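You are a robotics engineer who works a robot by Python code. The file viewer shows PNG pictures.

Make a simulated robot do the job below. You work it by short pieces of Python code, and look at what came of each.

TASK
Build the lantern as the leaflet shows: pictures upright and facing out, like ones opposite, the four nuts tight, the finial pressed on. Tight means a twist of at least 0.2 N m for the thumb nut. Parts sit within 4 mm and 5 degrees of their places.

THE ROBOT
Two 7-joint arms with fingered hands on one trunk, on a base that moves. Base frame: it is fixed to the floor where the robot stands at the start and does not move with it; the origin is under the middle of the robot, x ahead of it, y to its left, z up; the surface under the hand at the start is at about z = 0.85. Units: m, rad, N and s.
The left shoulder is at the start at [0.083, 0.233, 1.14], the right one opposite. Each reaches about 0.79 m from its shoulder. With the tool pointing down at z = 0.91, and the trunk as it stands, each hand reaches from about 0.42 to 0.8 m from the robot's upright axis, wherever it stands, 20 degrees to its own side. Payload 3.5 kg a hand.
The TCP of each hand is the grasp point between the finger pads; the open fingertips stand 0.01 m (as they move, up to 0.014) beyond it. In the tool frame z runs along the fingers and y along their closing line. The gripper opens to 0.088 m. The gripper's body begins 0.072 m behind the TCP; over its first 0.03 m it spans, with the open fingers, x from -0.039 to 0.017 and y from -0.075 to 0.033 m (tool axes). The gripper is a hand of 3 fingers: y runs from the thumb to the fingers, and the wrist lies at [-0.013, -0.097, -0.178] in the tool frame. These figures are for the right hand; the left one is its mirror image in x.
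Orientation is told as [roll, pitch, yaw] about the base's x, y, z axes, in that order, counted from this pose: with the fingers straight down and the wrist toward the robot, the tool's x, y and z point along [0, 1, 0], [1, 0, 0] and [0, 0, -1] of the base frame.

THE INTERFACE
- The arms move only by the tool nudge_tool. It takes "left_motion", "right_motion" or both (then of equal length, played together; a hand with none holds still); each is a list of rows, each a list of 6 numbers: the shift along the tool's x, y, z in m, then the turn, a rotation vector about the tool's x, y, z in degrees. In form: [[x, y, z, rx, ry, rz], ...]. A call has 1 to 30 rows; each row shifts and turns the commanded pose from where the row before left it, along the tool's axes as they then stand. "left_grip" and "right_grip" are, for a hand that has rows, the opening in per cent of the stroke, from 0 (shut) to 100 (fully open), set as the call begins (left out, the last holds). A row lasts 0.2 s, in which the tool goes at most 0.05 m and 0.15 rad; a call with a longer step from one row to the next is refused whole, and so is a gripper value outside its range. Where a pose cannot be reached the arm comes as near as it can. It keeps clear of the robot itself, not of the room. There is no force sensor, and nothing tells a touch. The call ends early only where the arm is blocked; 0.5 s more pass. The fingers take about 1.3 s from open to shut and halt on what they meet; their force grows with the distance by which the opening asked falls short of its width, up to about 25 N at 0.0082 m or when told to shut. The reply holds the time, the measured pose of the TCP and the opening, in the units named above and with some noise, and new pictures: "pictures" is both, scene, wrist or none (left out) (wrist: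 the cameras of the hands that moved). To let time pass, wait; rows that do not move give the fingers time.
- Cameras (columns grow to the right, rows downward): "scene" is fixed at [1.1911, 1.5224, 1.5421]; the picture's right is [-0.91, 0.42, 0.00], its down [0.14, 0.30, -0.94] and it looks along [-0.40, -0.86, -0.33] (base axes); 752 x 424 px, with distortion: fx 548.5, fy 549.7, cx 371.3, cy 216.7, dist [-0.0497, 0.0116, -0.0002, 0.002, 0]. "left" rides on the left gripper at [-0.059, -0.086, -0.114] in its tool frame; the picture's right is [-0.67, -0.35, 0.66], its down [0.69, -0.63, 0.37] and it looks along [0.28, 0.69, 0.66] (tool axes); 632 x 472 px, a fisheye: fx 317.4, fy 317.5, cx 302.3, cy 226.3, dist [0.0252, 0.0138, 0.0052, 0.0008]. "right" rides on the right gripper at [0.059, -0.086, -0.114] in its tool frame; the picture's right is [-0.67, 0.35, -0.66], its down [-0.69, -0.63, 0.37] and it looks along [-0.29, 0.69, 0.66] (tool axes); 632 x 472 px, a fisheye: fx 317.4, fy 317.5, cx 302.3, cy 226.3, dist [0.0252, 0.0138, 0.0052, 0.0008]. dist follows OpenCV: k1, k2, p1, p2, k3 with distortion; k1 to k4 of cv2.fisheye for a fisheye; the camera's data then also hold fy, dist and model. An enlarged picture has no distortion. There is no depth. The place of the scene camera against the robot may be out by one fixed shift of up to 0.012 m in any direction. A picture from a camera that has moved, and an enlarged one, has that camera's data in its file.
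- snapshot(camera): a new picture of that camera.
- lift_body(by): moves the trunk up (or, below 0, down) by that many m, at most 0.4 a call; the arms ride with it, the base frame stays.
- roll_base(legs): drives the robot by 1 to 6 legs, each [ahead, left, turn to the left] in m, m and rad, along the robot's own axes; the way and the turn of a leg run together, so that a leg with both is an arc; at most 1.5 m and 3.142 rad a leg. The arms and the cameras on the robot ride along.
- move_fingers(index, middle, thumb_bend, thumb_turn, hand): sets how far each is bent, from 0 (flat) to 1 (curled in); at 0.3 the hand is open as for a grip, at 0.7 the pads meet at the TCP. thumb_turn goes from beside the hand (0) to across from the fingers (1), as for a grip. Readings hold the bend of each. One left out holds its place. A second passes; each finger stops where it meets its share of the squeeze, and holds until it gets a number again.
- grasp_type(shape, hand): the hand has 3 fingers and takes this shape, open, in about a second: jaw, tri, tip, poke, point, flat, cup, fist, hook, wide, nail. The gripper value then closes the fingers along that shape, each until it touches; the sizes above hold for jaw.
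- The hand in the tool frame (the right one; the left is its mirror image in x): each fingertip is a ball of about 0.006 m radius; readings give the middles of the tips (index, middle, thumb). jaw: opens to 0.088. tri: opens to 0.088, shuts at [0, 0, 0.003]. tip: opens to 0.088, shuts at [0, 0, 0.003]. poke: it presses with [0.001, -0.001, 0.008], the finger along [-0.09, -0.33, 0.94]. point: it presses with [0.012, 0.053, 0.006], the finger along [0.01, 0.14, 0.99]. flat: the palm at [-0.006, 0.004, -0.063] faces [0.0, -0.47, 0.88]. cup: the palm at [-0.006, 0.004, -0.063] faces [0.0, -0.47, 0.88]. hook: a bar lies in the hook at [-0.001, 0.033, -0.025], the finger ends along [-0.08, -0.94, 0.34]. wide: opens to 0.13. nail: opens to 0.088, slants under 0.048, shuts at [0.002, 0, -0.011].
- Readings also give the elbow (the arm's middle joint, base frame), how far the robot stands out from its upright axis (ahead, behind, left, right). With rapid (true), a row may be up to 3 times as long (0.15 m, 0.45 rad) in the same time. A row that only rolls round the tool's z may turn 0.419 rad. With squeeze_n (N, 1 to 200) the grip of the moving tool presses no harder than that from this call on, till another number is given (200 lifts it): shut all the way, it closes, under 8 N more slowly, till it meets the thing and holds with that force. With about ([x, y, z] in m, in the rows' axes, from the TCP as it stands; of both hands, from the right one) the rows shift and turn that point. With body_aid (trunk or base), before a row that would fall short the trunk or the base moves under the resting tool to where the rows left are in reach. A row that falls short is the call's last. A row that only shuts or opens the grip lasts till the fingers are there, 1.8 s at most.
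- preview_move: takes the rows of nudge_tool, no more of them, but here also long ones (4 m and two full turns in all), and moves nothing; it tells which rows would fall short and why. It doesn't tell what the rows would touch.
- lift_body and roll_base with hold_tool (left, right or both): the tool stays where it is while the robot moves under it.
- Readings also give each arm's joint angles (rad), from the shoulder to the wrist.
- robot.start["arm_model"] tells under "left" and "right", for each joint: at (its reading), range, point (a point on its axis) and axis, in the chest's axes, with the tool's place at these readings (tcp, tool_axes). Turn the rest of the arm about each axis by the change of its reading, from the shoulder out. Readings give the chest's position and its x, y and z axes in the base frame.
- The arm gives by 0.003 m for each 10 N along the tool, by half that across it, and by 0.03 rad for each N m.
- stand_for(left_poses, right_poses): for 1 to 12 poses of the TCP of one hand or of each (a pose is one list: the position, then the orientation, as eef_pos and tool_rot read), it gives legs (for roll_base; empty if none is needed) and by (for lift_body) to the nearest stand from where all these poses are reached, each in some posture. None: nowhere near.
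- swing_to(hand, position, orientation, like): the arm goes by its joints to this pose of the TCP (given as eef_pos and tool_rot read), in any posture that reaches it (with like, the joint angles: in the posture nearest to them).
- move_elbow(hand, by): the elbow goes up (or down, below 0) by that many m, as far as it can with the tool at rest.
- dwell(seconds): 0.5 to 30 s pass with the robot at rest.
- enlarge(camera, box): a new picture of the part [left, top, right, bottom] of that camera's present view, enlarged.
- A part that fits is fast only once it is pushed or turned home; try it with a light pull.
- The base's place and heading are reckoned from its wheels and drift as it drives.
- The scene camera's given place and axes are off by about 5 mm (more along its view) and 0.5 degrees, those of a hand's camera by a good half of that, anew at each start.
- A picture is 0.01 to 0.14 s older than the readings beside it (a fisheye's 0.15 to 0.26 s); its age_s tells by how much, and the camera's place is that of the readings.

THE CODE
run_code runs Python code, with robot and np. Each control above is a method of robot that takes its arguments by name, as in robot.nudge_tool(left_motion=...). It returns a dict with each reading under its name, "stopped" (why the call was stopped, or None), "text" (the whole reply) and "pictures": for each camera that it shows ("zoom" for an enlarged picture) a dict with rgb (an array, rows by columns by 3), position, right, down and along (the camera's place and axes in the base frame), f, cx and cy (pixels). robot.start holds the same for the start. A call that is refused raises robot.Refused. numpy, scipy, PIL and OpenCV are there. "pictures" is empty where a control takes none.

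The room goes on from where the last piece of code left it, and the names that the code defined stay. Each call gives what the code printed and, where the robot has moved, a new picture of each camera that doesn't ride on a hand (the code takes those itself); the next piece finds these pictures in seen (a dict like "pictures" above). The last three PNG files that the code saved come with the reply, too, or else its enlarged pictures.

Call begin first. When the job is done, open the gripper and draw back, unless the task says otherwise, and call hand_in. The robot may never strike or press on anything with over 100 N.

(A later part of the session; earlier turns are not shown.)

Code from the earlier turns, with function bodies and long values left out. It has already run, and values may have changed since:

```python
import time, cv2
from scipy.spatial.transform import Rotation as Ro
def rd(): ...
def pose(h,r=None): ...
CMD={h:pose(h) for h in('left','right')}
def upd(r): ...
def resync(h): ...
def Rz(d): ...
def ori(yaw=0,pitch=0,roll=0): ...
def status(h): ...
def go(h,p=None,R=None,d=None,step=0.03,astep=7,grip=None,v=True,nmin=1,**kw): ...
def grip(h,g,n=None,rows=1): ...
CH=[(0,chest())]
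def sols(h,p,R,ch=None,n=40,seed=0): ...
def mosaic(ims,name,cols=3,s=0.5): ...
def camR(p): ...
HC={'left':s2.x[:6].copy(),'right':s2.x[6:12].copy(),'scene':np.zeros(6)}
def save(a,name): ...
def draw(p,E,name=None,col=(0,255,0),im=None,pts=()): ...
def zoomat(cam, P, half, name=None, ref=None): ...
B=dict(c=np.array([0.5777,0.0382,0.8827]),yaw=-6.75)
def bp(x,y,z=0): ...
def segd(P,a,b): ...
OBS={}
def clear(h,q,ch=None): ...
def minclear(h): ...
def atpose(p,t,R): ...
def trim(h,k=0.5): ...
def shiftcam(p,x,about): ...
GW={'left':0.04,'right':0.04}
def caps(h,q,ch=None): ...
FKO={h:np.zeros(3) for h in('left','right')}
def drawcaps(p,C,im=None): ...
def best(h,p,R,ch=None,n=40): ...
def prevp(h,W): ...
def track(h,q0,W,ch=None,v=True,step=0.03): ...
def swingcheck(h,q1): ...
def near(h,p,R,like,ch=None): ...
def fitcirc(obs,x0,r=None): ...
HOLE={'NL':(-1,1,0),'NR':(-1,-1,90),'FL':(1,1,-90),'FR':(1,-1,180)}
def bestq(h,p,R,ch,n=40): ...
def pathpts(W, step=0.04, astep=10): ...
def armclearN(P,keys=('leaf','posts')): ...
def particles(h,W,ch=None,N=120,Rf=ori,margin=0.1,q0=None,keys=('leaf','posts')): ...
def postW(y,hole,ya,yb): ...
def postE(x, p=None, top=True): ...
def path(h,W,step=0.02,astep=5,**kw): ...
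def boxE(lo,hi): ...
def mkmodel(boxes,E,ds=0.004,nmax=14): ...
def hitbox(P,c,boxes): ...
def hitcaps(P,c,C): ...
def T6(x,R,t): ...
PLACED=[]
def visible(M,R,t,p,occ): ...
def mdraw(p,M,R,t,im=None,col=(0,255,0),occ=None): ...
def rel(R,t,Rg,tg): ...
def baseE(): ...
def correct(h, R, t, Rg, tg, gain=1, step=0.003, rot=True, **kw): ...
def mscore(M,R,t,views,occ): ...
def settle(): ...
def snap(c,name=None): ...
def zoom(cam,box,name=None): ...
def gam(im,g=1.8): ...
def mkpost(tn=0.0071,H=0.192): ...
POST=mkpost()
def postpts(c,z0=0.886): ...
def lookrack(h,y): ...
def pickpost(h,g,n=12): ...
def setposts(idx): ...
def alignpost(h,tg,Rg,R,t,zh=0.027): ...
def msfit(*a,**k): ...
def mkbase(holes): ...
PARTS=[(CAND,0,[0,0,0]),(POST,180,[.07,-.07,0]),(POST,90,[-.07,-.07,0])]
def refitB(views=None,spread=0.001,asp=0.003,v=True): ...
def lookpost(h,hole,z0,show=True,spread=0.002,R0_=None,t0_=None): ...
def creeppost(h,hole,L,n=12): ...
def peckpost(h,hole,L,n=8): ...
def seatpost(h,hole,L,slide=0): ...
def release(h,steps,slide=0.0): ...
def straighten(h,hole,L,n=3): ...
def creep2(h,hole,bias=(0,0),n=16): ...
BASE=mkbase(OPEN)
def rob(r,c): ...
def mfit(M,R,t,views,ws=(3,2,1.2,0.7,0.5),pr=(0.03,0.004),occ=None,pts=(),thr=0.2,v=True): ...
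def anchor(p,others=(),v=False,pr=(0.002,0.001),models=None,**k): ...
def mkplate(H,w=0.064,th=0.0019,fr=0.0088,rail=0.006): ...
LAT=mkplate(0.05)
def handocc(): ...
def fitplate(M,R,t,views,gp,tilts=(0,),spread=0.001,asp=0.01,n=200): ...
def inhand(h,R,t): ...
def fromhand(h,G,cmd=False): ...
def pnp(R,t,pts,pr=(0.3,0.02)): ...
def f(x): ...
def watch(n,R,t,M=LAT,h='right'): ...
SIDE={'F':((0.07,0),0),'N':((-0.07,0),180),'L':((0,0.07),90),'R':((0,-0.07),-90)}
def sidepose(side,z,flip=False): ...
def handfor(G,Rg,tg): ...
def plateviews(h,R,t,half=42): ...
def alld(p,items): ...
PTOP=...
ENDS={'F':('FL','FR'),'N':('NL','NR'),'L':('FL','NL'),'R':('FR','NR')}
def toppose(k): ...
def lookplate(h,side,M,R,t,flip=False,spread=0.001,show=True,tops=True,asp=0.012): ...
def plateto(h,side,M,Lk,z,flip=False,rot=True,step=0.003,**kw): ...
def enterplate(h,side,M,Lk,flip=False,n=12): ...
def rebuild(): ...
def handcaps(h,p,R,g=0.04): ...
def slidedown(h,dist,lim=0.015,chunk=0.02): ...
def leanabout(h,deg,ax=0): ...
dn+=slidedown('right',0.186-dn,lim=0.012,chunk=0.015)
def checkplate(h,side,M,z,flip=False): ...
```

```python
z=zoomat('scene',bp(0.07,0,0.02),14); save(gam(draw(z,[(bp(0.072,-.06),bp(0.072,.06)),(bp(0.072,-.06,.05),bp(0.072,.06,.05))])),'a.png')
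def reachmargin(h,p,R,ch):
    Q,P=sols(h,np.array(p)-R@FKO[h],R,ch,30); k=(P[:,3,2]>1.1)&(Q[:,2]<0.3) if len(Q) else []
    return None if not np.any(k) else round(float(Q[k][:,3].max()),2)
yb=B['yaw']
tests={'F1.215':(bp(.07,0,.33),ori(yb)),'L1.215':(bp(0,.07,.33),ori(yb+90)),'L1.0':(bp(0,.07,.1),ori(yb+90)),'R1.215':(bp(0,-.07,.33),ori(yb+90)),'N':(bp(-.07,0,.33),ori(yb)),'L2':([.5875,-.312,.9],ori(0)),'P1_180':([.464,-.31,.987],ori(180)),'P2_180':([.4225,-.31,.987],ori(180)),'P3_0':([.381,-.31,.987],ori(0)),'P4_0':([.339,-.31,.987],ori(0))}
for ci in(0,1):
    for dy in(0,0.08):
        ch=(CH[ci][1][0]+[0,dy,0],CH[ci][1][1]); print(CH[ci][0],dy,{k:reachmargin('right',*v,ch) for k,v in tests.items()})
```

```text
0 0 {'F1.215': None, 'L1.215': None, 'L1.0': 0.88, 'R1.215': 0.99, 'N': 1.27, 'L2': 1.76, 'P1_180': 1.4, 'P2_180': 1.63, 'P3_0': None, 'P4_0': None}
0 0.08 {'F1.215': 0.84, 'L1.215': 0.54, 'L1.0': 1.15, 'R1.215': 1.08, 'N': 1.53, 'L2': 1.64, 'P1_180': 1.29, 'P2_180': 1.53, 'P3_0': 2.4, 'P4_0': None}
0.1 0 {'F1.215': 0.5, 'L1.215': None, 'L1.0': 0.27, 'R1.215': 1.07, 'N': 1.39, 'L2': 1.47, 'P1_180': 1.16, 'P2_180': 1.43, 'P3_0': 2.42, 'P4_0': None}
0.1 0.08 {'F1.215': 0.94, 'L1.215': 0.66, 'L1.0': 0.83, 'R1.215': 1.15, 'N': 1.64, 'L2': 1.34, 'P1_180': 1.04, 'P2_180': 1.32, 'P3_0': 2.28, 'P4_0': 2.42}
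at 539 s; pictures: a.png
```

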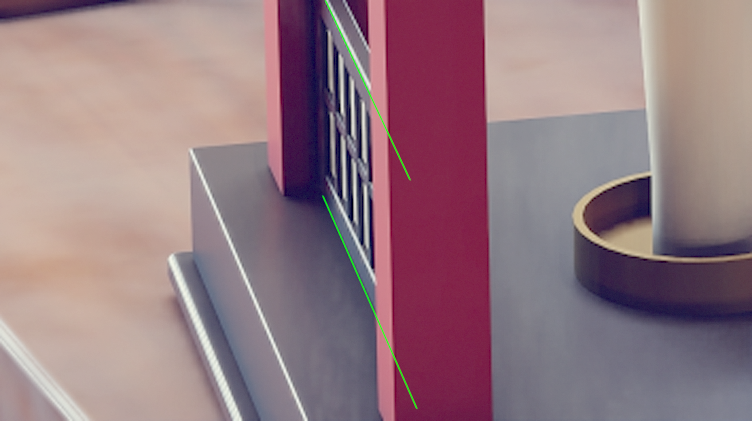

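```python
go('right',[0.56,-0.16,1.2],ori(20))
r=upd(robot.roll_base(legs=[[0,0.08,0]])); print(r['stopped'],r['robot x, y, heading'],r['chest position']); resync('left');resync('right'); print(status('left'),status('right'))
def lanternmodels(): return [(BASE,Rz(B['yaw']),B['c'])]+[(PTOP,*toppose(k)) for k in HOLE]
def drift(h,name=None):
    pr=snap(h); M=dict(BASE); ms=[(BASE,Rz(B['yaw']),B['c'])]+[(m,r,t) for m,r,t in PLACED if m is POST]
    P=np.concatenate([(m['P']@r.T+t)[visible(m,r,t,pr,handocc())] for m,r,t in ms]); D=np.concatenate([(m['D']@r.T)[visible(m,r,t,pr,handocc())] for m,r,t in ms])
    W_=dict(P=(P-B['c']),D=D,boxes=[]); keep=PLACED[:]; PLACED[:]=[]
    try: R,t=msfit(W_,np.eye(3),B['c'],[pr],spread=np.array([0.004,0.004,0.0005]),aspread=np.array([0.0005,0.0005,0.005]),pr=(0.001,0.001,0.01,0.005,0.005,0.001),ws=(2,1.2,0.7),occ=[])
    finally: PLACED[:]=keep
    print(h,'seen lantern shift mm',((t-B['c'])*1000).round(1),np.degrees(Ro.from_matrix(R).as_rotvec()).round(2))
    if name: PLACED[:]=[]; save(mdraw(pr,W_,R,t,occ=[]),name); PLACED[:]=keep
    return R,t
d1=drift('right','a.png'); go('left',[0.52,0.30,1.25],ori(-20)); d2=drift('left','b.png')
```

```text
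right pos [ 0.5601 -0.1596  1.2   ] rpy [-0.   0.1 19.9] err_mm [0.1 0.4 0. ] aerr [-0.   0.1 -0.1] w 0.014
None [0.0001, 0.0793, -0.0] [-0.0082, 0.0845, 1.2312]
left pos [0.5186 0.3844 1.2495] rpy [-0.5  0.3 -0.1] err_mm [0. 0. 0.] aerr [0. 0. 0.] w 0.0404 right pos [ 0.5614 -0.0771  1.2001] rpy [-0.2  0.2 19.8] err_mm [0. 0. 0.] aerr [0. 0. 0.] w 0.014
right seen lantern shift mm [ 1.4  2.9 -0.6] [-0.07 -0.04  0.48]
left pos [0.5199 0.2963 1.2499] rpy [  0.5   0.  -20. ] err_mm [-0.1 -3.7 -0.1] aerr [ 0.5 -0.2  0. ] w 0.0404
left seen lantern shift mm [ 1.6  0.6 -2.1] [-0.02  0.03  0.58]
at 546 s; pictures: scene, a.png, b.png
```

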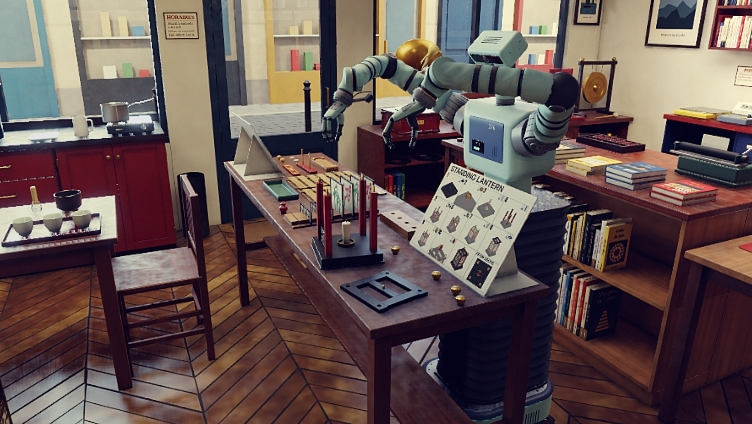

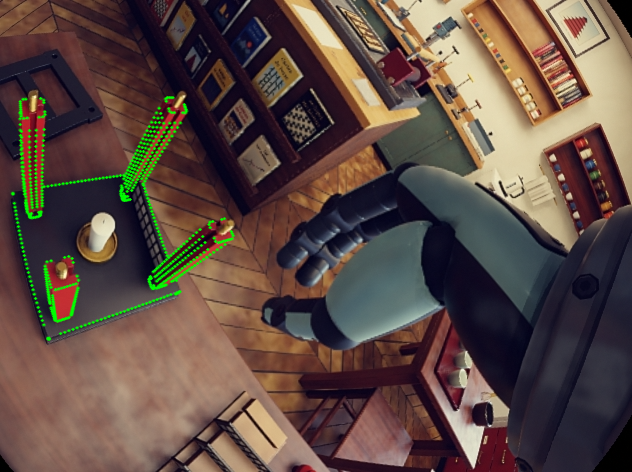

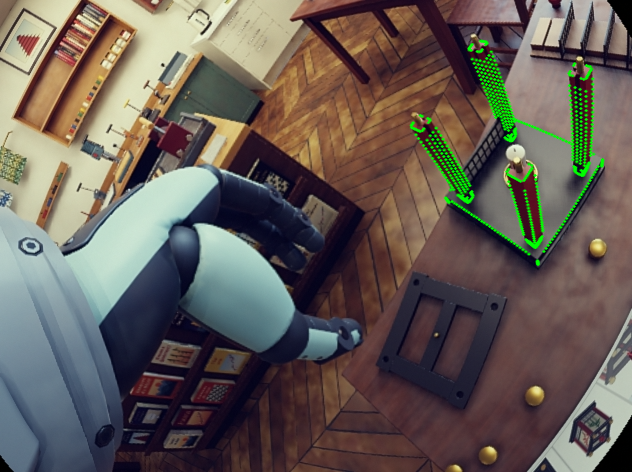

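```python
WT=[np.eye(3),np.zeros(3)]
def wp(p): return WT[0]@np.array(p,float)+WT[1]
def wyaw(): return np.degrees(np.arctan2(WT[0][1,0],WT[0][0,0]))
def moveworld(dyaw,about,shift):
    R=Rz(dyaw); t=np.array(about)-R@about+np.array(shift)
    WT[0],WT[1]=R@WT[0],R@WT[1]+t; B['c']=R@B['c']+t; B['yaw']+=dyaw
    for k in OBS:
        if k!='chest': OBS[k]=OBS[k]@R.T+t
    rebuild()
def fix(p,c):
    q=dict(p); q['cam']=c
    if 'raw' not in q: q['raw']=(camR(p),np.array(p['position'],float))
    R,t=q['raw']; x=HC[c]; R2=R@Ro.from_rotvec(x[:3]).as_matrix(); t2=t+R@x[3:]
    if c=='scene': R2,t2=WT[0]@R2,wp(t2)
    q['position']=t2; q['right'],q['down'],q['along']=R2.T
    return q
OBS['chest'][:,1]+=0.082
moveworld(0.45,B['c'].copy(),[0.0015,0.0018,0]); refitB()
def lookslot(h,M,x,y=-0.312):
    t=wp([x,y,0.8585]); R=Rz(wyaw()-0.4); pr=snap(h); z1=zoomat(h,t+[0,0,M['H']-0.01],110,None,pr); z2=zoomat('scene',t+[0,0,M['H']*0.6],22 if M is LAT else 32)
    M2=dict(M); k=M['P'][:,2]>0.022; M2['P']=M['P'][k]; M2['D']=M['D'][k]
    R,t=msfit(M2,R,t,[z1,z2,pr],spread=0.0012,aspread=0.01,pr=(0.03,0.003)); top=t+R@[0,0,M['H']]
    print('top',top,np.degrees(Ro.from_matrix(R).as_rotvec()).round(1)); save(np.hstack([cv2.resize(mdraw(z1,M2,R,t),(421,421),interpolation=cv2.INTER_AREA),mdraw(z2,M2,R,t)[:,170:600]]),'a.png'); return R,t,top
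grip('right',22,n=9)
path('right',[(wp([0.5875,-0.312,1.1]),ori(0)),(wp([0.5875,-0.312,0.945]),ori(0))],step=0.03); trim('right')
Rs,ts,top=lookslot('right',LAT,0.5878); print(wp([0.5878,-0.312,0.9085]))
```

```text
base moved [ 0.  0. -0.] -0.07 -> [0.5754 0.048  0.8857] -10.84
right pos [ 0.5616 -0.0811  1.1986] rpy [ 0.   0.1 19.9] err_mm [ 0.2 -4.  -1.5] aerr [ 0.2 -0.   0.1] w 0.0173 [0.6, 0.61, 0.62, 1.0]
   [1.808, 1.381, -1.897, 1.466, 1.881, -0.82, 0.693] ('panels', ('thumb', 0.141)) 0.0174
   [1.557, 1.21, -2.019, 1.388, 1.517, -0.428, 0.866] ('panels', ('cam', 0.059)) 0.0174
right pos [ 0.5926 -0.3133  0.9456] rpy [-0.1  0.   0.4] err_mm [ 0.8 -3.2  0.6] aerr [-0.1 -0.   0.4] w 0.0174
top [ 0.5898 -0.3091  0.9052] [ 0.2  4.2 -0.4]
[ 0.5921 -0.3101  0.9085]
at 552 s; pictures: scene, a.png
```

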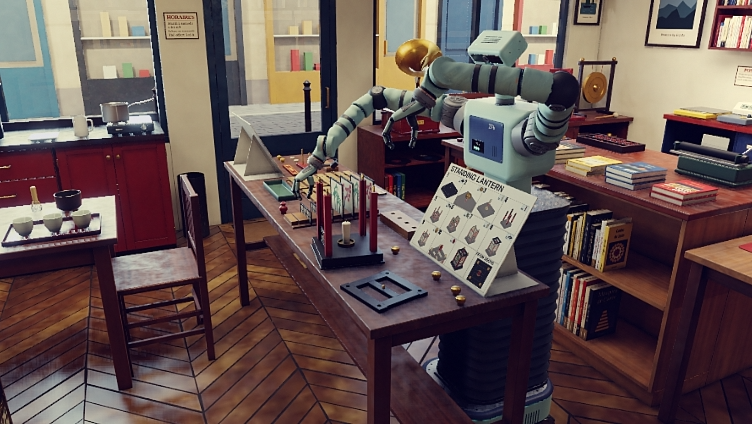

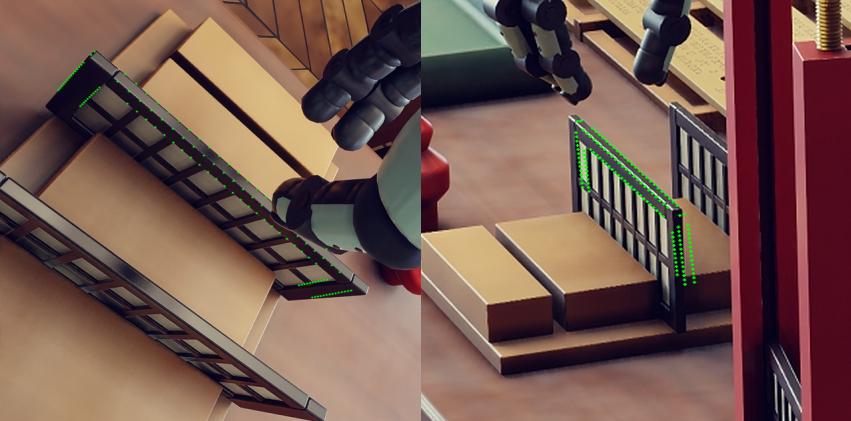

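```python
def lookslot(h,M,x,y=-0.312):
    t=wp([x,y,0.8585]); R=Rz(wyaw()-0.4); pr=snap(h); z1=zoomat(h,t+[0,0,M['H']-0.01],115,None,pr); z2=zoomat('scene',t+[0,0,M['H']*0.6],22 if M is LAT else 32)
    M2=dict(M); k=M['P'][:,2]>(0.022 if M is LAT else 0.07); M2['P']=M['P'][k]; M2['D']=M['D'][k]
    R,t=msfit(M2,R,t,[z1,pr],spread=np.array([0.002,0.002,0.0003]),aspread=np.array([0.001,0.004,0.008]),pr=(0.002,0.005,0.02,0.003,0.003,0.0003)); top=t+R@[0,0,M['H']]
    print('top',top,np.degrees(Ro.from_matrix(R).as_rotvec()).round(1),'model',wp([x,y,0.8585+M['H']])); save(np.hstack([cv2.resize(mdraw(z1,M2,R,t),(421,421),interpolation=cv2.INTER_AREA),mdraw(z2,M2,R,t)[:,170:600]]),'a.png'); return R,t,top
trim('right'); Rs,ts,top=lookslot('right',LAT,0.5878); print(status('right'))
```

```text
top [ 0.588  -0.3091  0.9084] [ 0.   0.3 -0.5] model [ 0.5921 -0.3101  0.9085]
right pos [ 0.5926 -0.3131  0.9456] rpy [ 0.1 -0.   0.3] err_mm [ 0.2 -0.7  0.1] aerr [0.1 0.  0. ] w 0.0174
at 552 s; pictures: a.png
```

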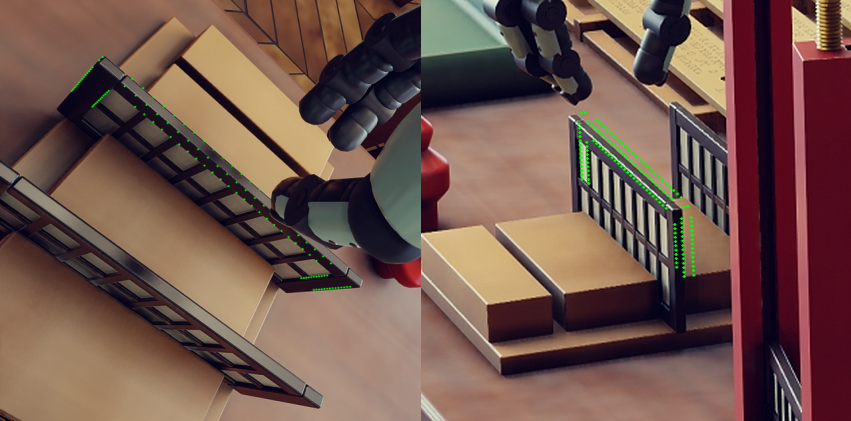

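```python
moveworld(-0.45,B['c'].copy(),[-0.0007,0.0005,0]); refitB(); print(WT)
def measurehand(h,M,R,t,tilts=(0,4,8),extra=()):
    pr=snap(h); p=pose(h)[0]; z1=zoomat(h,t+R@[0,0,M['H']*0.55],125,None,pr); q=[atpose(x,*CMD[h]) for x in(pr,z1)]
    R,t=fitplate(M,R,t,q,CMD[h][0]+[0,0,-0.003],tilts=tilts,spread=0.0012,asp=0.025,n=300)
    G=(CMD[h][1].T@R,CMD[h][1].T@(t-CMD[h][0])); print('in hand',(G[1]*1000).round(1),'world rot',np.degrees(Ro.from_matrix(R).as_rotvec()).round(1))
    z2=zoomat('scene',t+[0,0,M['H']*0.6],22 if M is LAT else 34)
    save(np.hstack([cv2.resize(mdraw(q[1],M,R,t),(421,421),interpolation=cv2.INTER_AREA),mdraw(z2,M,R,t)[:,170:600]]),'a.png'); return G
def pickplate(h,M,Rs,top,Rh,lift,depth=0.008):
    go(h,top+[0,0,-depth],Rh,step=0.01); grip(h,0,n=9); print(rd()[h+'_fingertips']); GW[h]=0.006
    go(h,d=[0,0,lift],step=0.004); print(rd()[h+'_fingertips'])
    return Rs,top+[0,0,lift-M['H']]
R,t=pickplate('right',LAT,Rs,top,ori(-0.5),0.04); G=measurehand('right',LAT,R,t)
```

```text
base moved [-0.  0. -0.] 0.02 -> [0.5747 0.0485 0.8857] -11.26
[array([[1., 0., 0.],
       [0., 1., 0.],
       [0., 0., 1.]]), array([0.0008, 0.0023, 0.    ])]
right pos [ 0.5878 -0.3087  0.9009] rpy [-0.1  0.2 -0.6] err_mm [-0.2  0.4  0.5] aerr [-0.1  0.2 -0.1] w 0.0174
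right pos [ 0.589  -0.3088  0.8996] rpy [-0.1  0.1 -0.7] err_mm [ 1.   0.3 -0.8] aerr [-0.1  0.1 -0.2] w 0.0002 [0.69, 0.7, 0.7, 1.0]
[[0.0075, 0.005, 0.0047], [-0.0067, 0.0059, 0.0035], [0.0003, -0.0075, 0.0016]]
right pos [ 0.5881 -0.3096  0.9382] rpy [-0.1  0.1 -0.7] err_mm [ 0.1 -0.5 -2.2] aerr [-0.1  0.1 -0.2] w 0.0002
[[0.0082, 0.0044, 0.004], [-0.0067, 0.0059, 0.0035], [0.0003, -0.0075, 0.0016]]
  score 1.42 start 0
in hand [-1.6 -1.9 40.2] world rot [-0.2  1.2  3.3]
at 557 s; pictures: scene, a.png
```

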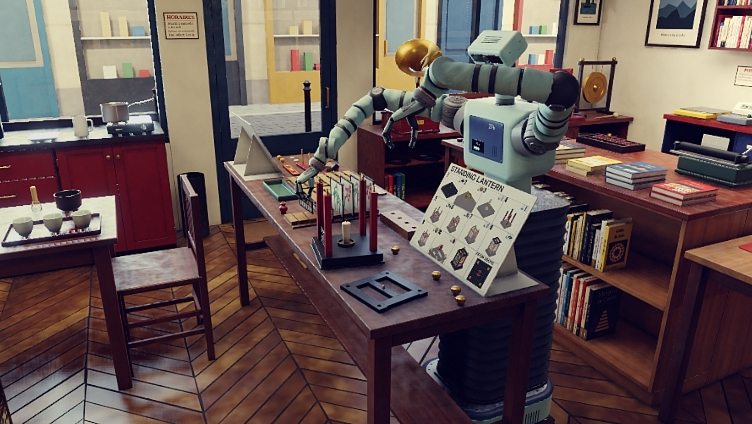

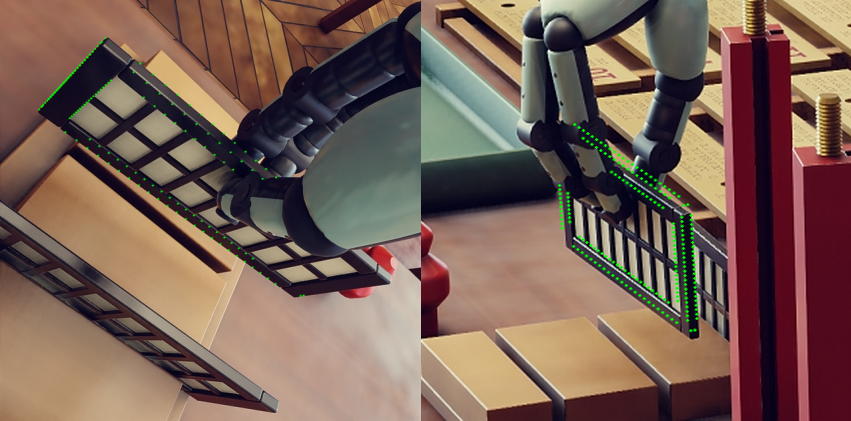

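```python
def lookplate(h,side,M,R,t,flip=False,spread=0.001,show=True,asp=0.012):
    refitB(v=False); tn=[toppose(k) for k in ENDS[side]]; o='left' if h=='right' else 'right'
    pr=snap(h); zs=[zoomat(h,tt+(bp(*SIDE[side][0],0.192)-tt)*0.12+[0,0,max(0,(t[2]-tt[2]))*0.4+0.004],42 if M is LAT else 34,None,pr) for r,tt in tn]
    z2=zoomat('scene',bp(*SIDE[side][0],0.192+M['H']*0.3),36); occ=handocc()
    if USE_OTHER: po=snap(o); zo=zoomat(o,bp(*SIDE[side][0],0.2),75,None,po)
    keep=PLACED[:]; others=[x for x in keep if x[0] is not POST or min(np.linalg.norm((x[2]-tt)[:2]) for r,tt in tn)>0.02]; PLACED[:]=others+[(M,R,t)]
    try:
        ms=[(BASE,Rz(B['yaw']),B['c'])]+[(PTOP,r,tt) for r,tt in tn]
        vs=anchor(pr,zs,models=ms); ex=anchor(po,[zo],models=ms)[1:] if USE_OTHER else []
        T_=[mfit(PTOP,r,tt,vs+[z2]+ex,ws=(1.5,1,0.6),pr=(0.003,0.003,0.02,0.001,0.001,0.0003),occ=occ,v=False) for r,tt in tn]
        PLACED[:]=keep
        R,t=msfit(M,R,t,vs+[z2]+ex,spread=spread,aspread=asp,n=300,top=3,pr=(0.05,0.004),occ=occ)
        Rg,tg=sidepose(side,0,flip); mid=(T_[0][1]+T_[1][1])/2; al=T_[0][1]-T_[1][1]; al[2]=0; span=np.linalg.norm(al); al/=span
        if al@Rg[:,1]<0: al=-al
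        Rg=np.c_[np.cross(al,[0,0,1]),al,[0,0,1.]]
        e=[(Rg.T@(t+R@[0,s*0.064,0]-mid)-[0,s*0.064,0])*1000 for s in(1,-1)]
        print('  ends(n,along,up)',e[0].round(1),e[1].round(1),'rot',np.degrees(Ro.from_matrix(Rg.T@R).as_rotvec()).round(1),'span',round(span*1000,1))
        if show:
            def dr(p):
                PLACED[:]=keep; im=mdraw(p,M,R,t,None,occ=occ); PLACED[:]=others+[(M,R,t)]
                for r,tt in T_: im=mdraw(p,PTOP,r,tt,im,(0,255,255),occ=occ)
                return im
            a=[cv2.resize(dr(p),(360,360),interpolation=cv2.INTER_AREA) for p in vs[1:]+ex]; b=dr(z2)[50:410,206:546]
            save(np.hstack(a+[b]),'a.png')
    finally: PLACED[:]=keep
    return dict(R=R,t=t,Rg=Rg,mid=mid,e=np.array(e),tops=T_,views=vs+[z2]+ex)
USE_OTHER=True
Rg,tg=sidepose('L',0.217); ph,Rh=handfor(G,Rg,tg)
W=[(CMD['right'][0]+[0,0,0.1],ori(0)),([0.57,-0.2,1.18],ori(35)),([0.56,-0.02,1.18],Rh),(ph+[0,0,0.025],Rh),(ph,Rh)]
if prevp('right',W+[(ph-[0,0,0.16],Rh)]):
    path('right',W); R,t=fromhand('right',G,True); Lk=lookplate('right','L',LAT,R,t,spread=0.002,asp=0.02)
```

```text
13 rows: every row is in reach | right 
   [1.695, 1.339, -1.939, 1.487, 1.707, -0.658, 0.785] ('panels', ('thumb', 0.113)) 0.0002
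   [1.848, 1.335, -1.646, 1.482, 2.328, -1.068, 0.122] ('chest', ('upper', 0.144)) 0.0002
   [1.754, 0.937, -1.388, 1.286, 2.581, -1.292, -0.302] ('lant', ('f1', 0.093)) 0.0002
   [1.815, 0.485, -1.335, 0.862, 2.496, -1.323, -0.234] ('lant', ('f1', 0.086)) 0.0002
   [1.772, 0.492, -1.339, 0.911, 2.449, -1.265, -0.244] ('lant', ('f1', 0.069)) 0.0002
right pos [0.5878 0.118  1.1443] rpy [ 0.3 -1.2 74.6] err_mm [ 0.5 -0.6  1.4] aerr [ 0.1  0.  -0.3] w 0.0002
  ends(n,along,up) [-1.3 -0.6 25.6] [ 2.5 -0.6 25.4] rot [0.  1.8 1.7] span 140.3
at 568 s; pictures: scene, a.png
```

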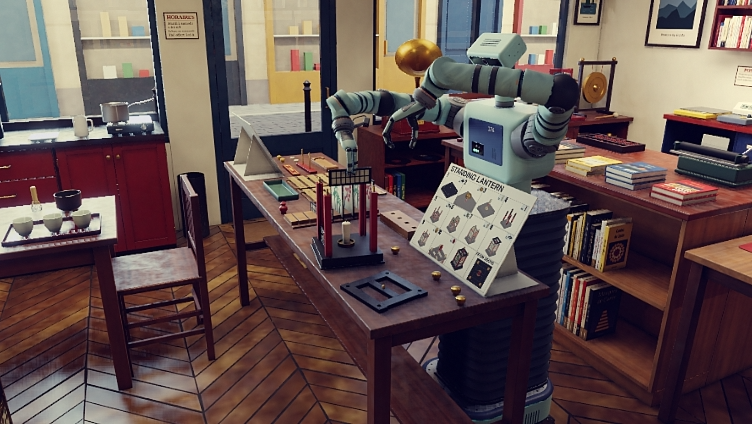

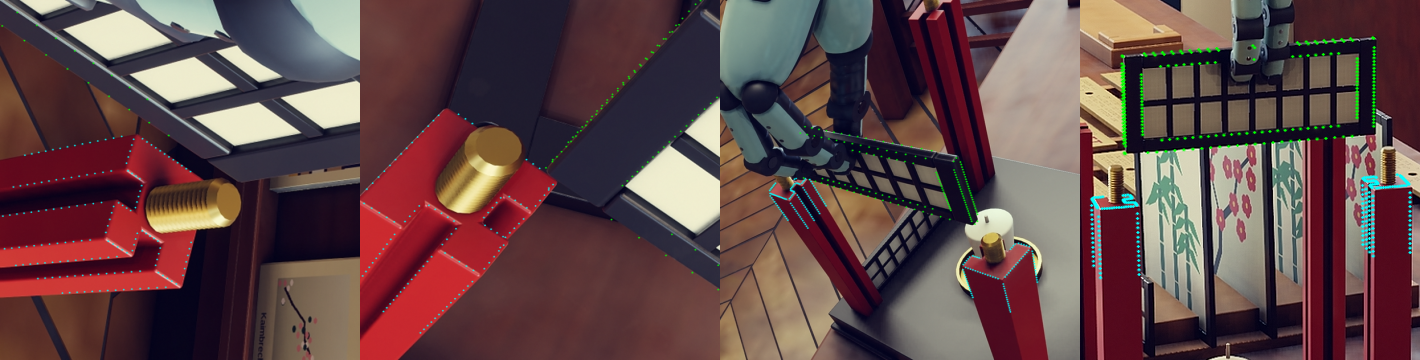

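```python
Lk=plateto('right','L',LAT,Lk,0.02); Lk=plateto('right','L',LAT,Lk,0.004)
ok,Lk=enterplate('right','L',LAT,Lk,n=10); print(ok,status('right'))
```

```text
ends(n,along,up) [-0.7  0.6 19.9] [ 0.4  0.6 20. ] rot [-0.1  0.1  0.5] span 140.1
  ends(n,along,up) [ 0.5 -0.4  3.3] [ 1.1 -0.4  3.2] rot [ 0.1 -0.7  0.3] span 140.2
fix  ends(n,along,up) [-0.4 -0.1  1.3] [-1.3 -0.1  0.9] rot [ 0.2 -0.7 -0.4] span 140.1
fix  ends(n,along,up) [-0.4  0.1  0.9] [0.6 0.1 1.9] rot [-0.4 -0.4  0.4] span 140.1
down -4.0  ends(n,along,up) [-0.3 -0.  -2. ] [-0.1 -0.  -1.5] rot [-0.2 -0.3  0.1] span 140.4
down -2.0  ends(n,along,up) [-4.   1.3 -2.8] [ 1.1  1.4 -5.8] rot [ 1.3 -0.2  2.2] span 140.2
True right pos [0.5878 0.1158 1.1147] rpy [ 0.2 -3.1 72.7] err_mm [ 1.5 -1.4  0.6] aerr [ 0.   0.  -0.1] w 0.0002
at 577 s; pictures: scene, a.png
```

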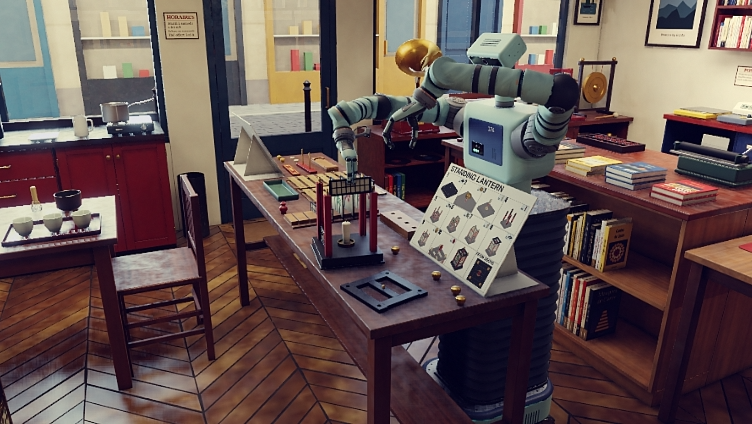

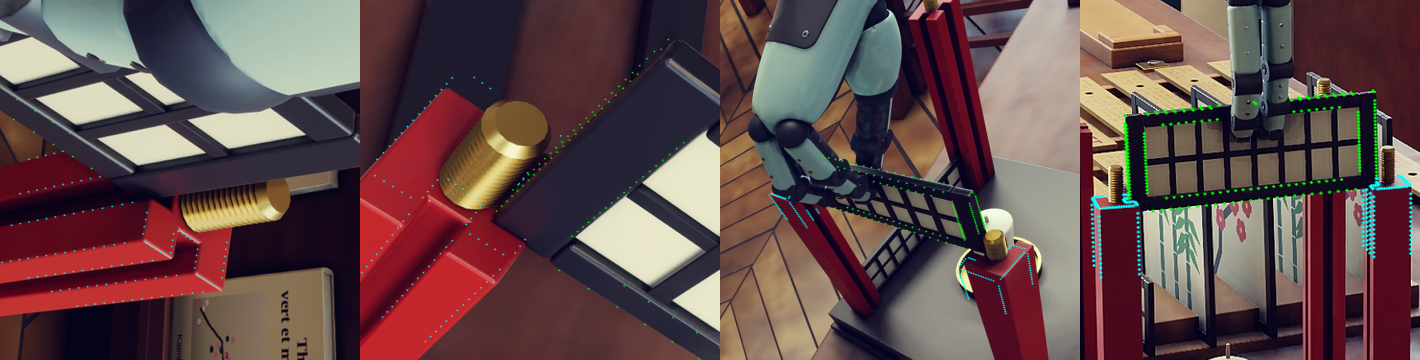

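```python
go('right',d=[0,0,-0.003],step=0.0015)
Rg=Lk['Rg']; Lk=lookplate('right','L',LAT,Rg,Lk['mid']+[0,0,-0.007])
v=Lk['views']; mosaic([gam(v[1]['rgb'],1.5),gam(v[2]['rgb'],1.5)],'b.png',2,0.8)
```

```text
right pos [0.5855 0.1162 1.1121] rpy [ 0.2 -3.1 72.7] err_mm [-0.8 -1.   1. ] aerr [ 0.   0.  -0.1] w 0.0002
  ends(n,along,up) [-0.6  1.1 -7.1] [ 1.6  1.2 -6.8] rot [-0.1 -0.2  1. ] span 140.2
at 578 s; pictures: scene, a.png, b.png
```

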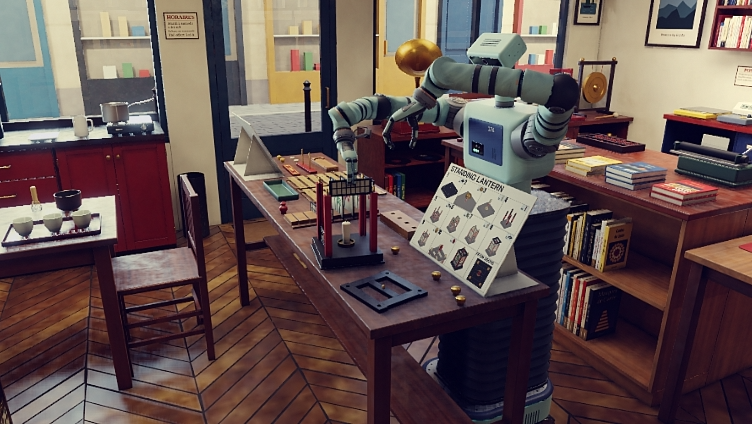

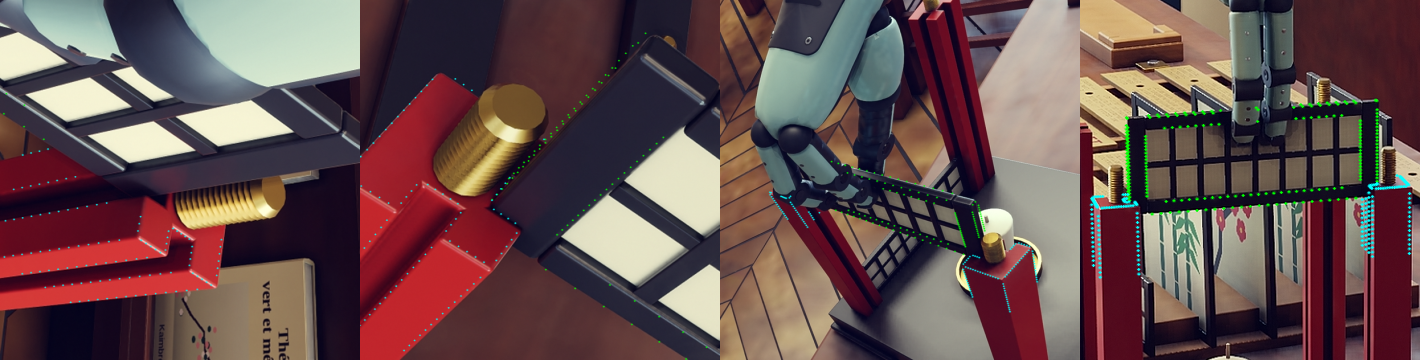

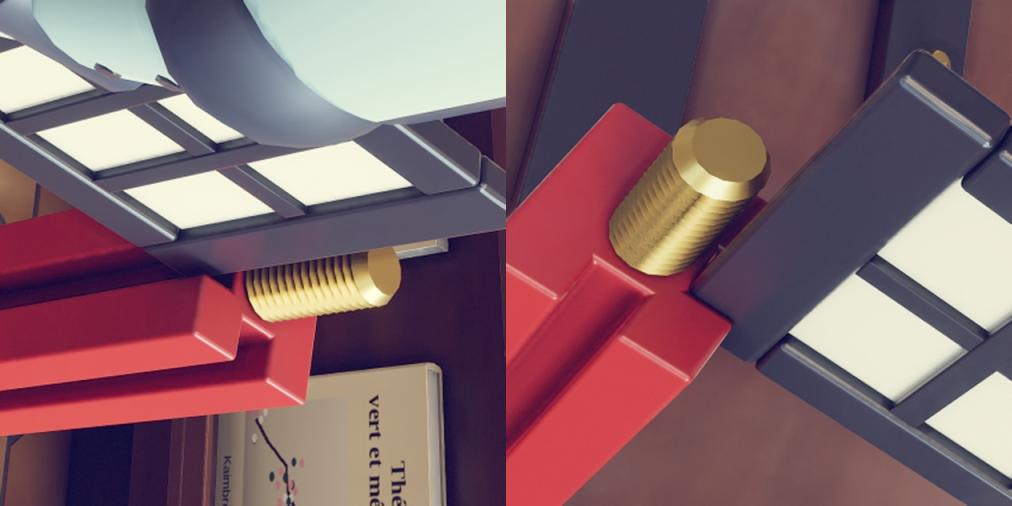

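```python
def lowerlattice(h,side,depth,lean=7,flip=False):
    rem=0.192-depth-0.002
    d=slidedown(h,0.06,chunk=0.03)
    if d<0.059: return False
    if lean: leanabout(h,lean)
    d+=slidedown(h,rem-d,lim=0.012,chunk=0.02); print('left to slide mm',round((rem+0.002-d)*1000))
    z2=zoomat('scene',bp(0,0,0.12),55,'b.png')
    if rem-d>0.06: return False
    go(h,grip=18,nmin=5,v=False); GW[h]=0.018
    go(h,d=[0,0,0.04],step=0.01,v=False); go(h,[*CMD[h][0][:2],1.13],step=0.02)
    checkplate(h,side,LAT,0,flip); PARTS.append((LAT,SIDE[side][1],[*SIDE[side][0],0])); rebuild(); return True
print(lowerlattice('right','L',0.007))
```

```text
down 0.03 lant ('f2', 0.043) err [-1.  -1.9 -0.3] base [-0. -0.  0.]
  down 0.06 lant ('f2', 0.039) err [ 1.9 -1.5  0.6] base [ 0. -0.  0.]
right pos [0.5859 0.1175 1.0511] rpy [ 0.2  3.7 72.7] err_mm [-0.5 -0.1  0. ] aerr [ 0.2 -0.1 -0.1] w 0.0002
  down 0.02 lant ('knuck', 0.04) err [-0.3 -1.4  0.2] base [-0.  0.  0.]
  down 0.04 lant ('palm', 0.039) err [-0.1  0.5 -0.2] base [0.  0.1 0. ]
  down 0.06 lant ('palm', 0.038) err [ 0.5 -0.3 -0.3] base [ 0.  -0.1  0. ]
  down 0.08 lant ('fore', 0.032) err [-1.1 -1.9 -1.7] base [-0.  -0.2  0. ]
  down 0.1 lant ('fore', 0.025) err [-0.3 -2.5  0.2] base [0.1 0.2 0. ]
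stop at 0.1 lant ('fore', 0.008)
left to slide mm 25
right pos [0.584  0.1164 1.1299] rpy [ 0.1  3.8 72.7] err_mm [-2.4 -1.2 -0.1] aerr [ 0.1 -0.1 -0.1] w 0.0132
  seat (n,along,up) [-0.3  0.  -0.3] [ 0.2 -0.1  0.6]
True
at 600 s; pictures: scene, b.png, a.png
```

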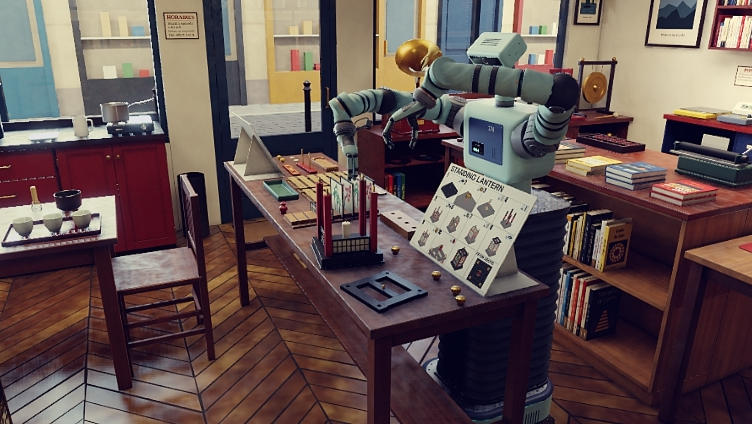

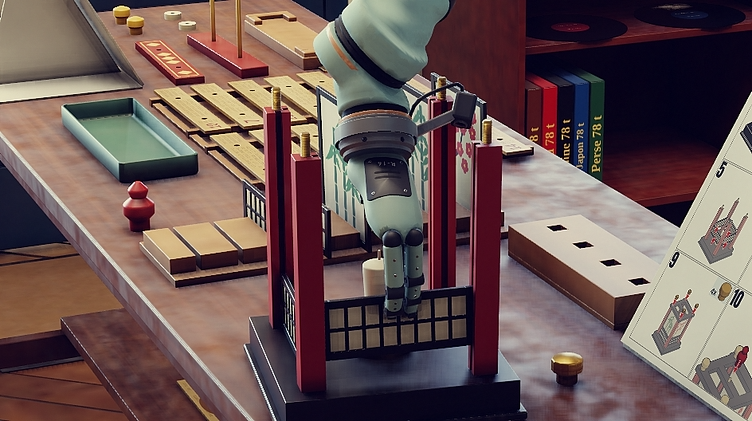

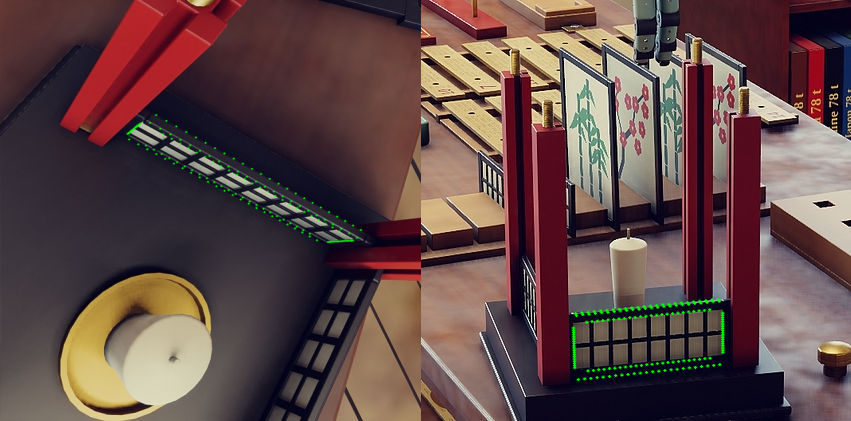

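```python
OBS['panels']=np.array([wp([x,y,z]) for x in (0.339,0.381,0.4225,0.4645) for y in np.linspace(-0.375,-0.246,27) for z in np.arange(0.9,0.9965,0.008)])
def handclear(h,p,R,g,key):
    d={n:segd(OBS[key],a,b).min()-r for n,(a,b,r) in handcaps(h,np.array(p),R,g).items()}; n=min(d,key=d.get); return n,round(float(d[n]),4)
for pit in(0,5,7,10): print('L3',pit,handclear('right',wp([0.5458,-0.312,0.9005]),ori(0,pit),0.016,'panels'))
for pit in(12,15,18,21,24): print('L4',pit,handclear('right',wp([0.5038,-0.312,0.9005]),ori(0,pit),0.014,'panels'))
grip('right',21)
W=[([0.57,0.05,1.18],ori(60)),([0.56,-0.2,1.17],ori(20)),(wp([0.5458,-0.312,1.08]),ori(0,8)),(wp([0.5458,-0.312,0.945]),ori(0,8))]
if prevp('right',W): path('right',W,step=0.03,astep=7)
trim('right'); Rs,ts,top=lookslot('right',LAT,0.546)
```

```text
L3 0 ('hand', 0.004)
L3 5 ('hand', 0.0148)
L3 7 ('hand', 0.0191)
L3 10 ('cam', 0.0251)
L4 12 ('hand', 0.0068)
L4 15 ('hand', 0.0102)
L4 18 ('hand', 0.0141)
L4 21 ('thumb', 0.0179)
L4 24 ('thumb', 0.0184)
right pos [0.5842 0.1161 1.1296] rpy [ 0.1  3.8 72.7] err_mm [-2.2 -1.5 -0.4] aerr [ 0.1 -0.1 -0.1] w 0.0164 [0.61, 0.62, 0.63, 1.0]
10 rows: every row is in reach | right 
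   [1.876, 0.799, -1.485, 1.292, 2.36, -1.121, 0.079] ('lant', ('f1', 0.106)) 0.0169
   [1.944, 1.389, -1.77, 1.649, 2.061, -0.986, 0.555] ('chest', ('upper', 0.143)) 0.0169
   [1.801, 1.45, -1.873, 1.573, 1.953, -0.981, 0.74] ('panels', ('thumb', 0.095)) 0.0169
   [1.557, 1.299, -1.963, 1.51, 1.667, -0.616, 0.81] ('panels', ('thumb2', 0.047)) 0.0169
right pos [ 0.5465 -0.3112  0.9443] rpy [0.3 8.3 0.1] err_mm [-0.1 -1.5 -0.7] aerr [0.3 0.3 0. ] w 0.0169
top [ 0.5463 -0.3094  0.909 ] [ 0.   0.4 -0.2] model [ 0.5468 -0.3097  0.9085]
at 608 s; pictures: scene, a.png
```

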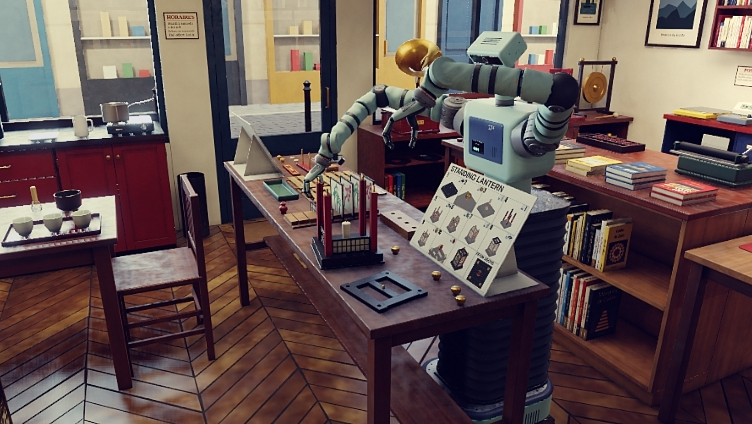

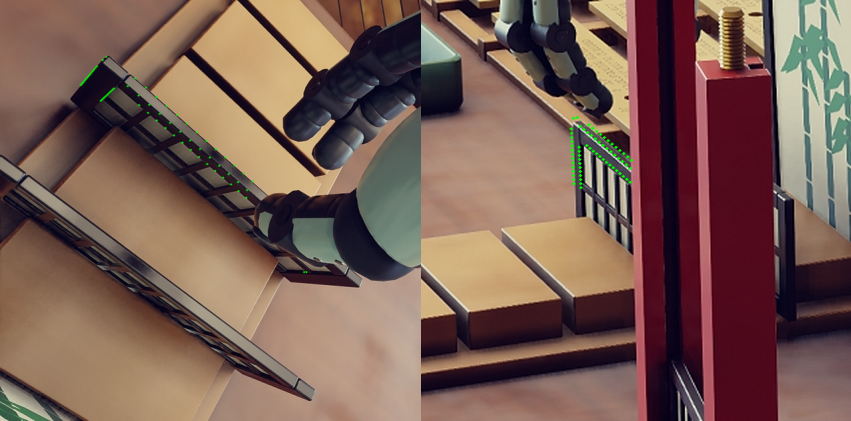

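```python
def pickplate(h,M,Rs,top,Rh,lift,depth=0.008,mid=None,n=9):
    go(h,top+[0,0,-depth]-Rh@[0,0,0.003]+[0,0,-0.003],Rh,step=0.01); print(minclear(h)); grip(h,0,n=n); print(rd()[h+'_fingertips']); GW[h]=0.006
    p0=CMD[h][0]+Rh@[0,0,0.003]
    for dz,R in (mid or []): go(h,p0+[0,0,dz]-R@[0,0,0.003],R,step=0.003,astep=2,v=False)
    R=CMD[h][1]; go(h,p0+[0,0,lift]-R@[0,0,0.003],step=0.004); print(rd()[h+'_fingertips'])
    return Rs,top+[0,0,lift-M['H']]
R,t=pickplate('right',LAT,Rs,top+[0,0.001,0],ori(-0.3,7),0.045,mid=[(0.014,ori(-0.3,0))]); G=measurehand('right',LAT,R,t)
```

```text
right pos [ 0.5474 -0.3078  0.8994] rpy [ 0.2  6.9 -0.3] err_mm [ 0.7  0.6 -1.6] aerr [ 0.2 -0.1 -0.1] w 0.0169
('panels', ('hand', 0.017))
right pos [ 0.5476 -0.3078  0.8999] rpy [ 0.2  6.8 -0.3] err_mm [ 0.9  0.6 -1.1] aerr [ 0.2 -0.2 -0.1] w 0.0 [0.67, 0.7, 0.7, 1.0]
[[0.0077, 0.004, 0.0037], [-0.0071, 0.0057, 0.0029], [0.0, -0.0071, 0.0035]]
right pos [ 0.547  -0.3107  0.9437] rpy [ 0.2 -0.  -0.3] err_mm [ 0.7 -2.3 -2.3] aerr [ 0.2 -0.   0. ] w 0.0
[[0.0067, 0.0027, 0.0036], [-0.0072, 0.0074, 0.0029], [-0.002, -0.0076, 0.0032]]
  score 0.91 start 4
in hand [-3.6 -4.3 37.5] world rot [2.1 3.  4.7]
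at 615 s; pictures: scene, a.png
```

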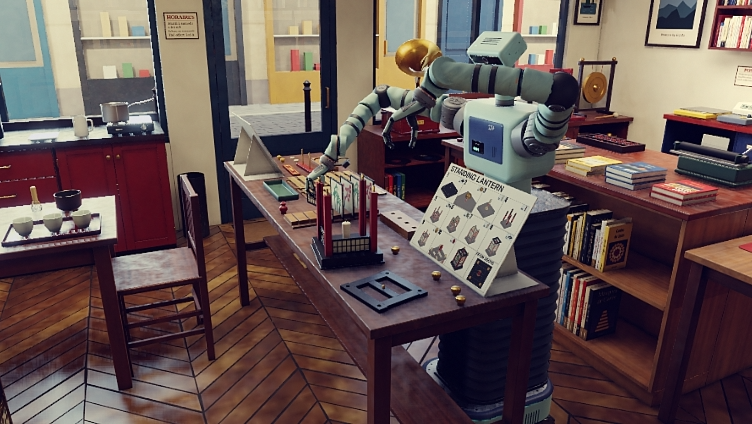

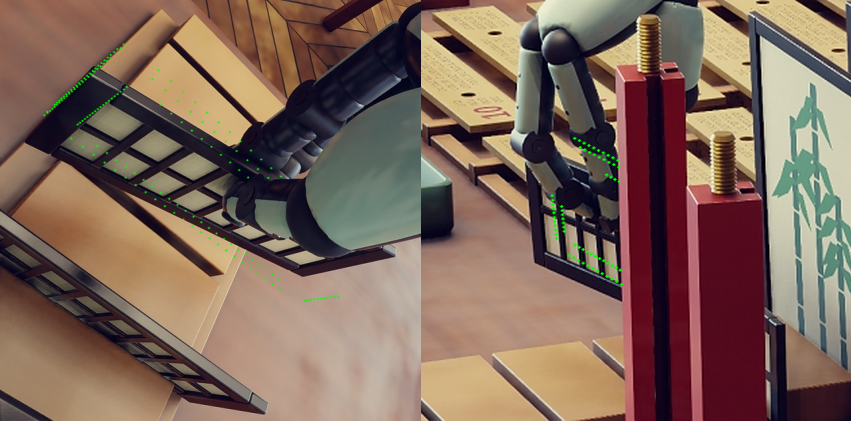

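```python
def widefit(h,M,R,t,yaws=(-8,0,8,16),tilts=(0,6),views=None):
    if views is None:
        pr=snap(h); z1=zoomat(h,t+R@[0,0,M['H']*0.55],125,None,pr); views=[atpose(x,*CMD[h]) for x in(pr,z1)]
    gp=CMD[h][0]+CMD[h][1]@[0,0,0.003]; occ=handocc(); best=None
    for y in yaws:
        for a in tilts:
            dR=Rz(y)@Ro.from_rotvec(R[:,1]*np.radians(a)).as_matrix()
            r,tt=msfit(M,dR@R,gp+dR@(t-gp),views,spread=0.0015,aspread=0.035,n=300,top=2,pr=(0.08,0.004),occ=occ); s=mscore(M,r,tt,views,occ)
            if best is None or s>best[0]: best=(s,r,tt)
    s,R,t=best; G=(CMD[h][1].T@R,CMD[h][1].T@(t-CMD[h][0])); print('score',round(float(s),2),'in hand',(G[1]*1000).round(1),'world rot',np.degrees(Ro.from_matrix(R).as_rotvec()).round(1))
    save(cv2.resize(mdraw(views[1],M,R,t),(421,421),interpolation=cv2.INTER_AREA),'a.png'); return R,t,G
R,t,G=widefit('right',LAT,R,t,yaws=(10,16,22)); R,t=watch(4,R,t)
grip('right',0,n=14); R,t=watch(4,R,t)
```

```text
score 1.39 in hand [-3.3 -1.7 42.9] world rot [-0.4  3.6 13.1]
   616.0 [ 0.2  3.5 13. ] [-15.9  59.9 -42.7] [ 12.9 -64.8 -44. ] [ 3.2  7.4 -6.8]
   616.5 [ 0.3  3.4 13. ] [-15.8  60.3 -42.7] [ 12.9 -64.5 -44.2] [ 3.2  7.4 -6.8]
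   617.0 [ 0.4  3.6 13.1] [-15.8  60.3 -42.8] [ 13.  -64.4 -44.5] [ 3.2  7.4 -6.8]
   617.5 [ 0.4  3.6 13. ] [-15.8  60.3 -42.8] [ 13.  -64.4 -44.5] [ 3.2  7.4 -6.8]
right pos [ 0.5475 -0.3106  0.9439] rpy [ 0.2 -0.  -0.3] err_mm [ 1.2 -2.2 -2.1] aerr [ 0.2 -0.   0. ] w 0.0 [0.68, 0.7, 0.7, 1.0]
   618.5 [-1.   2.7 10.3] [-13.1  60.5 -43.1] [  9.8 -65.4 -41.4] [ 2.5  5.7 -7.5]
   619.0 [-1.1  2.4 10.1] [-13.2  60.5 -42.5] [  9.3 -65.5 -40.5] [ 2.5  5.7 -7.5]
   619.5 [-1.1  2.3 10.1] [-13.3  60.5 -42.2] [  9.2 -65.5 -40.1] [ 2.5  5.7 -7.5]
   620.0 [-1.1  2.2 10.1] [-13.4  60.5 -42. ] [  9.1 -65.5 -39.9] [ 2.5  5.7 -7.5]
at 620 s; pictures: scene, a.png
```

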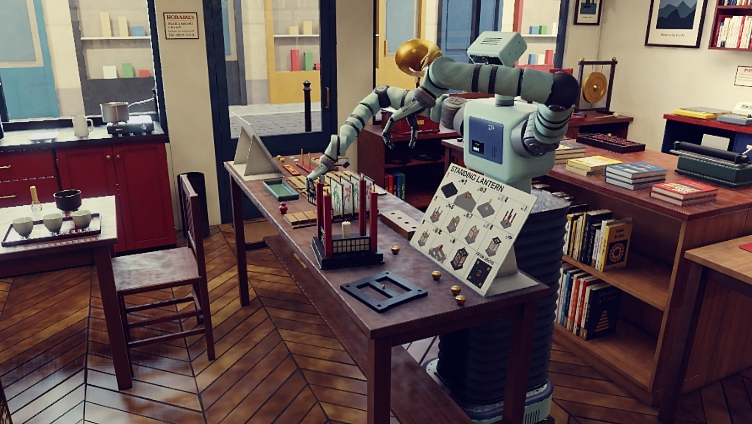

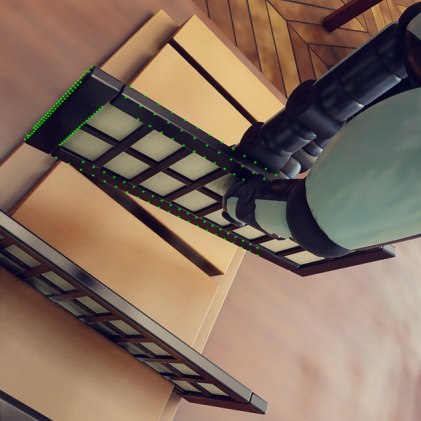

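```python
grip('right',0,n=10); R,t=watch(2,R,t); G=(CMD['right'][1].T@R,CMD['right'][1].T@(t-CMD['right'][0]))
Rg,tg=sidepose('N',0.222,True); ph,Rh=handfor(G,Rg,tg)
W=[(CMD['right'][0]+[0.01,0,0.11],CMD['right'][1]),([0.54,-0.22,1.18],Rh),(ph+[0,0,0.025],Rh),(ph,Rh)]
if prevp('right',W+[(ph-[0,0,0.2],Rh)]):
    path('right',W); R,t=fromhand('right',G,True); R,t,G=widefit('right',LAT,R,t,yaws=(-6,0,6),tilts=(0,)); Lk=lookplate('right','N',LAT,R,t,flip=True,spread=0.0015,asp=0.015)
```

```text
right pos [ 0.5475 -0.3106  0.9439] rpy [ 0.2 -0.  -0.3] err_mm [ 1.2 -2.2 -2.1] aerr [ 0.2 -0.   0. ] w 0.0 [0.67, 0.7, 0.7, 1.0]
   621.2 [-0.8  2.   7.2] [-10.1  61.3 -42. ] [  6.  -65.7 -40.5] [ 3.9  5.9 -7.3]
   621.7 [-1.2  1.5  5.8] [ -8.   61.2 -42.7] [  4.9 -66.1 -40.3] [ 3.9  5.9 -7.3]
12 rows: every row is in reach | right 
   [1.81, 1.47, -1.97, 1.67, 1.66, -0.733, 0.885] ('panels', ('thumb', 0.091)) 0.0
   [2.15, 1.375, -1.969, 1.831, 1.752, -1.239, 1.583] ('chest', ('upper', 0.139)) 0.0
   [2.293, 0.639, -1.888, 1.693, 1.963, -1.417, 2.204] ('chest', ('upper', 0.08)) 0.0
   [2.26, 0.623, -1.908, 1.719, 1.901, -1.384, 2.25] ('lant', ('f2', 0.07)) 0.0
right pos [0.5066 0.0623 1.145 ] rpy [  1.4  -1.5 -17.2] err_mm [-0.4 -1.4 -4.3] aerr [ 0.1 -0.1  0.1] w 0.0
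score 1.32 in hand [-2.1 -1.6 42. ] world rot [ 1.1  0.9 -9.1]
  ends(n,along,up) [-4.4  1.9 30.5] [ 0.2  2.  28.3] rot [1.  0.8 2.1] span 139.6
at 631 s; pictures: scene, a.png
```

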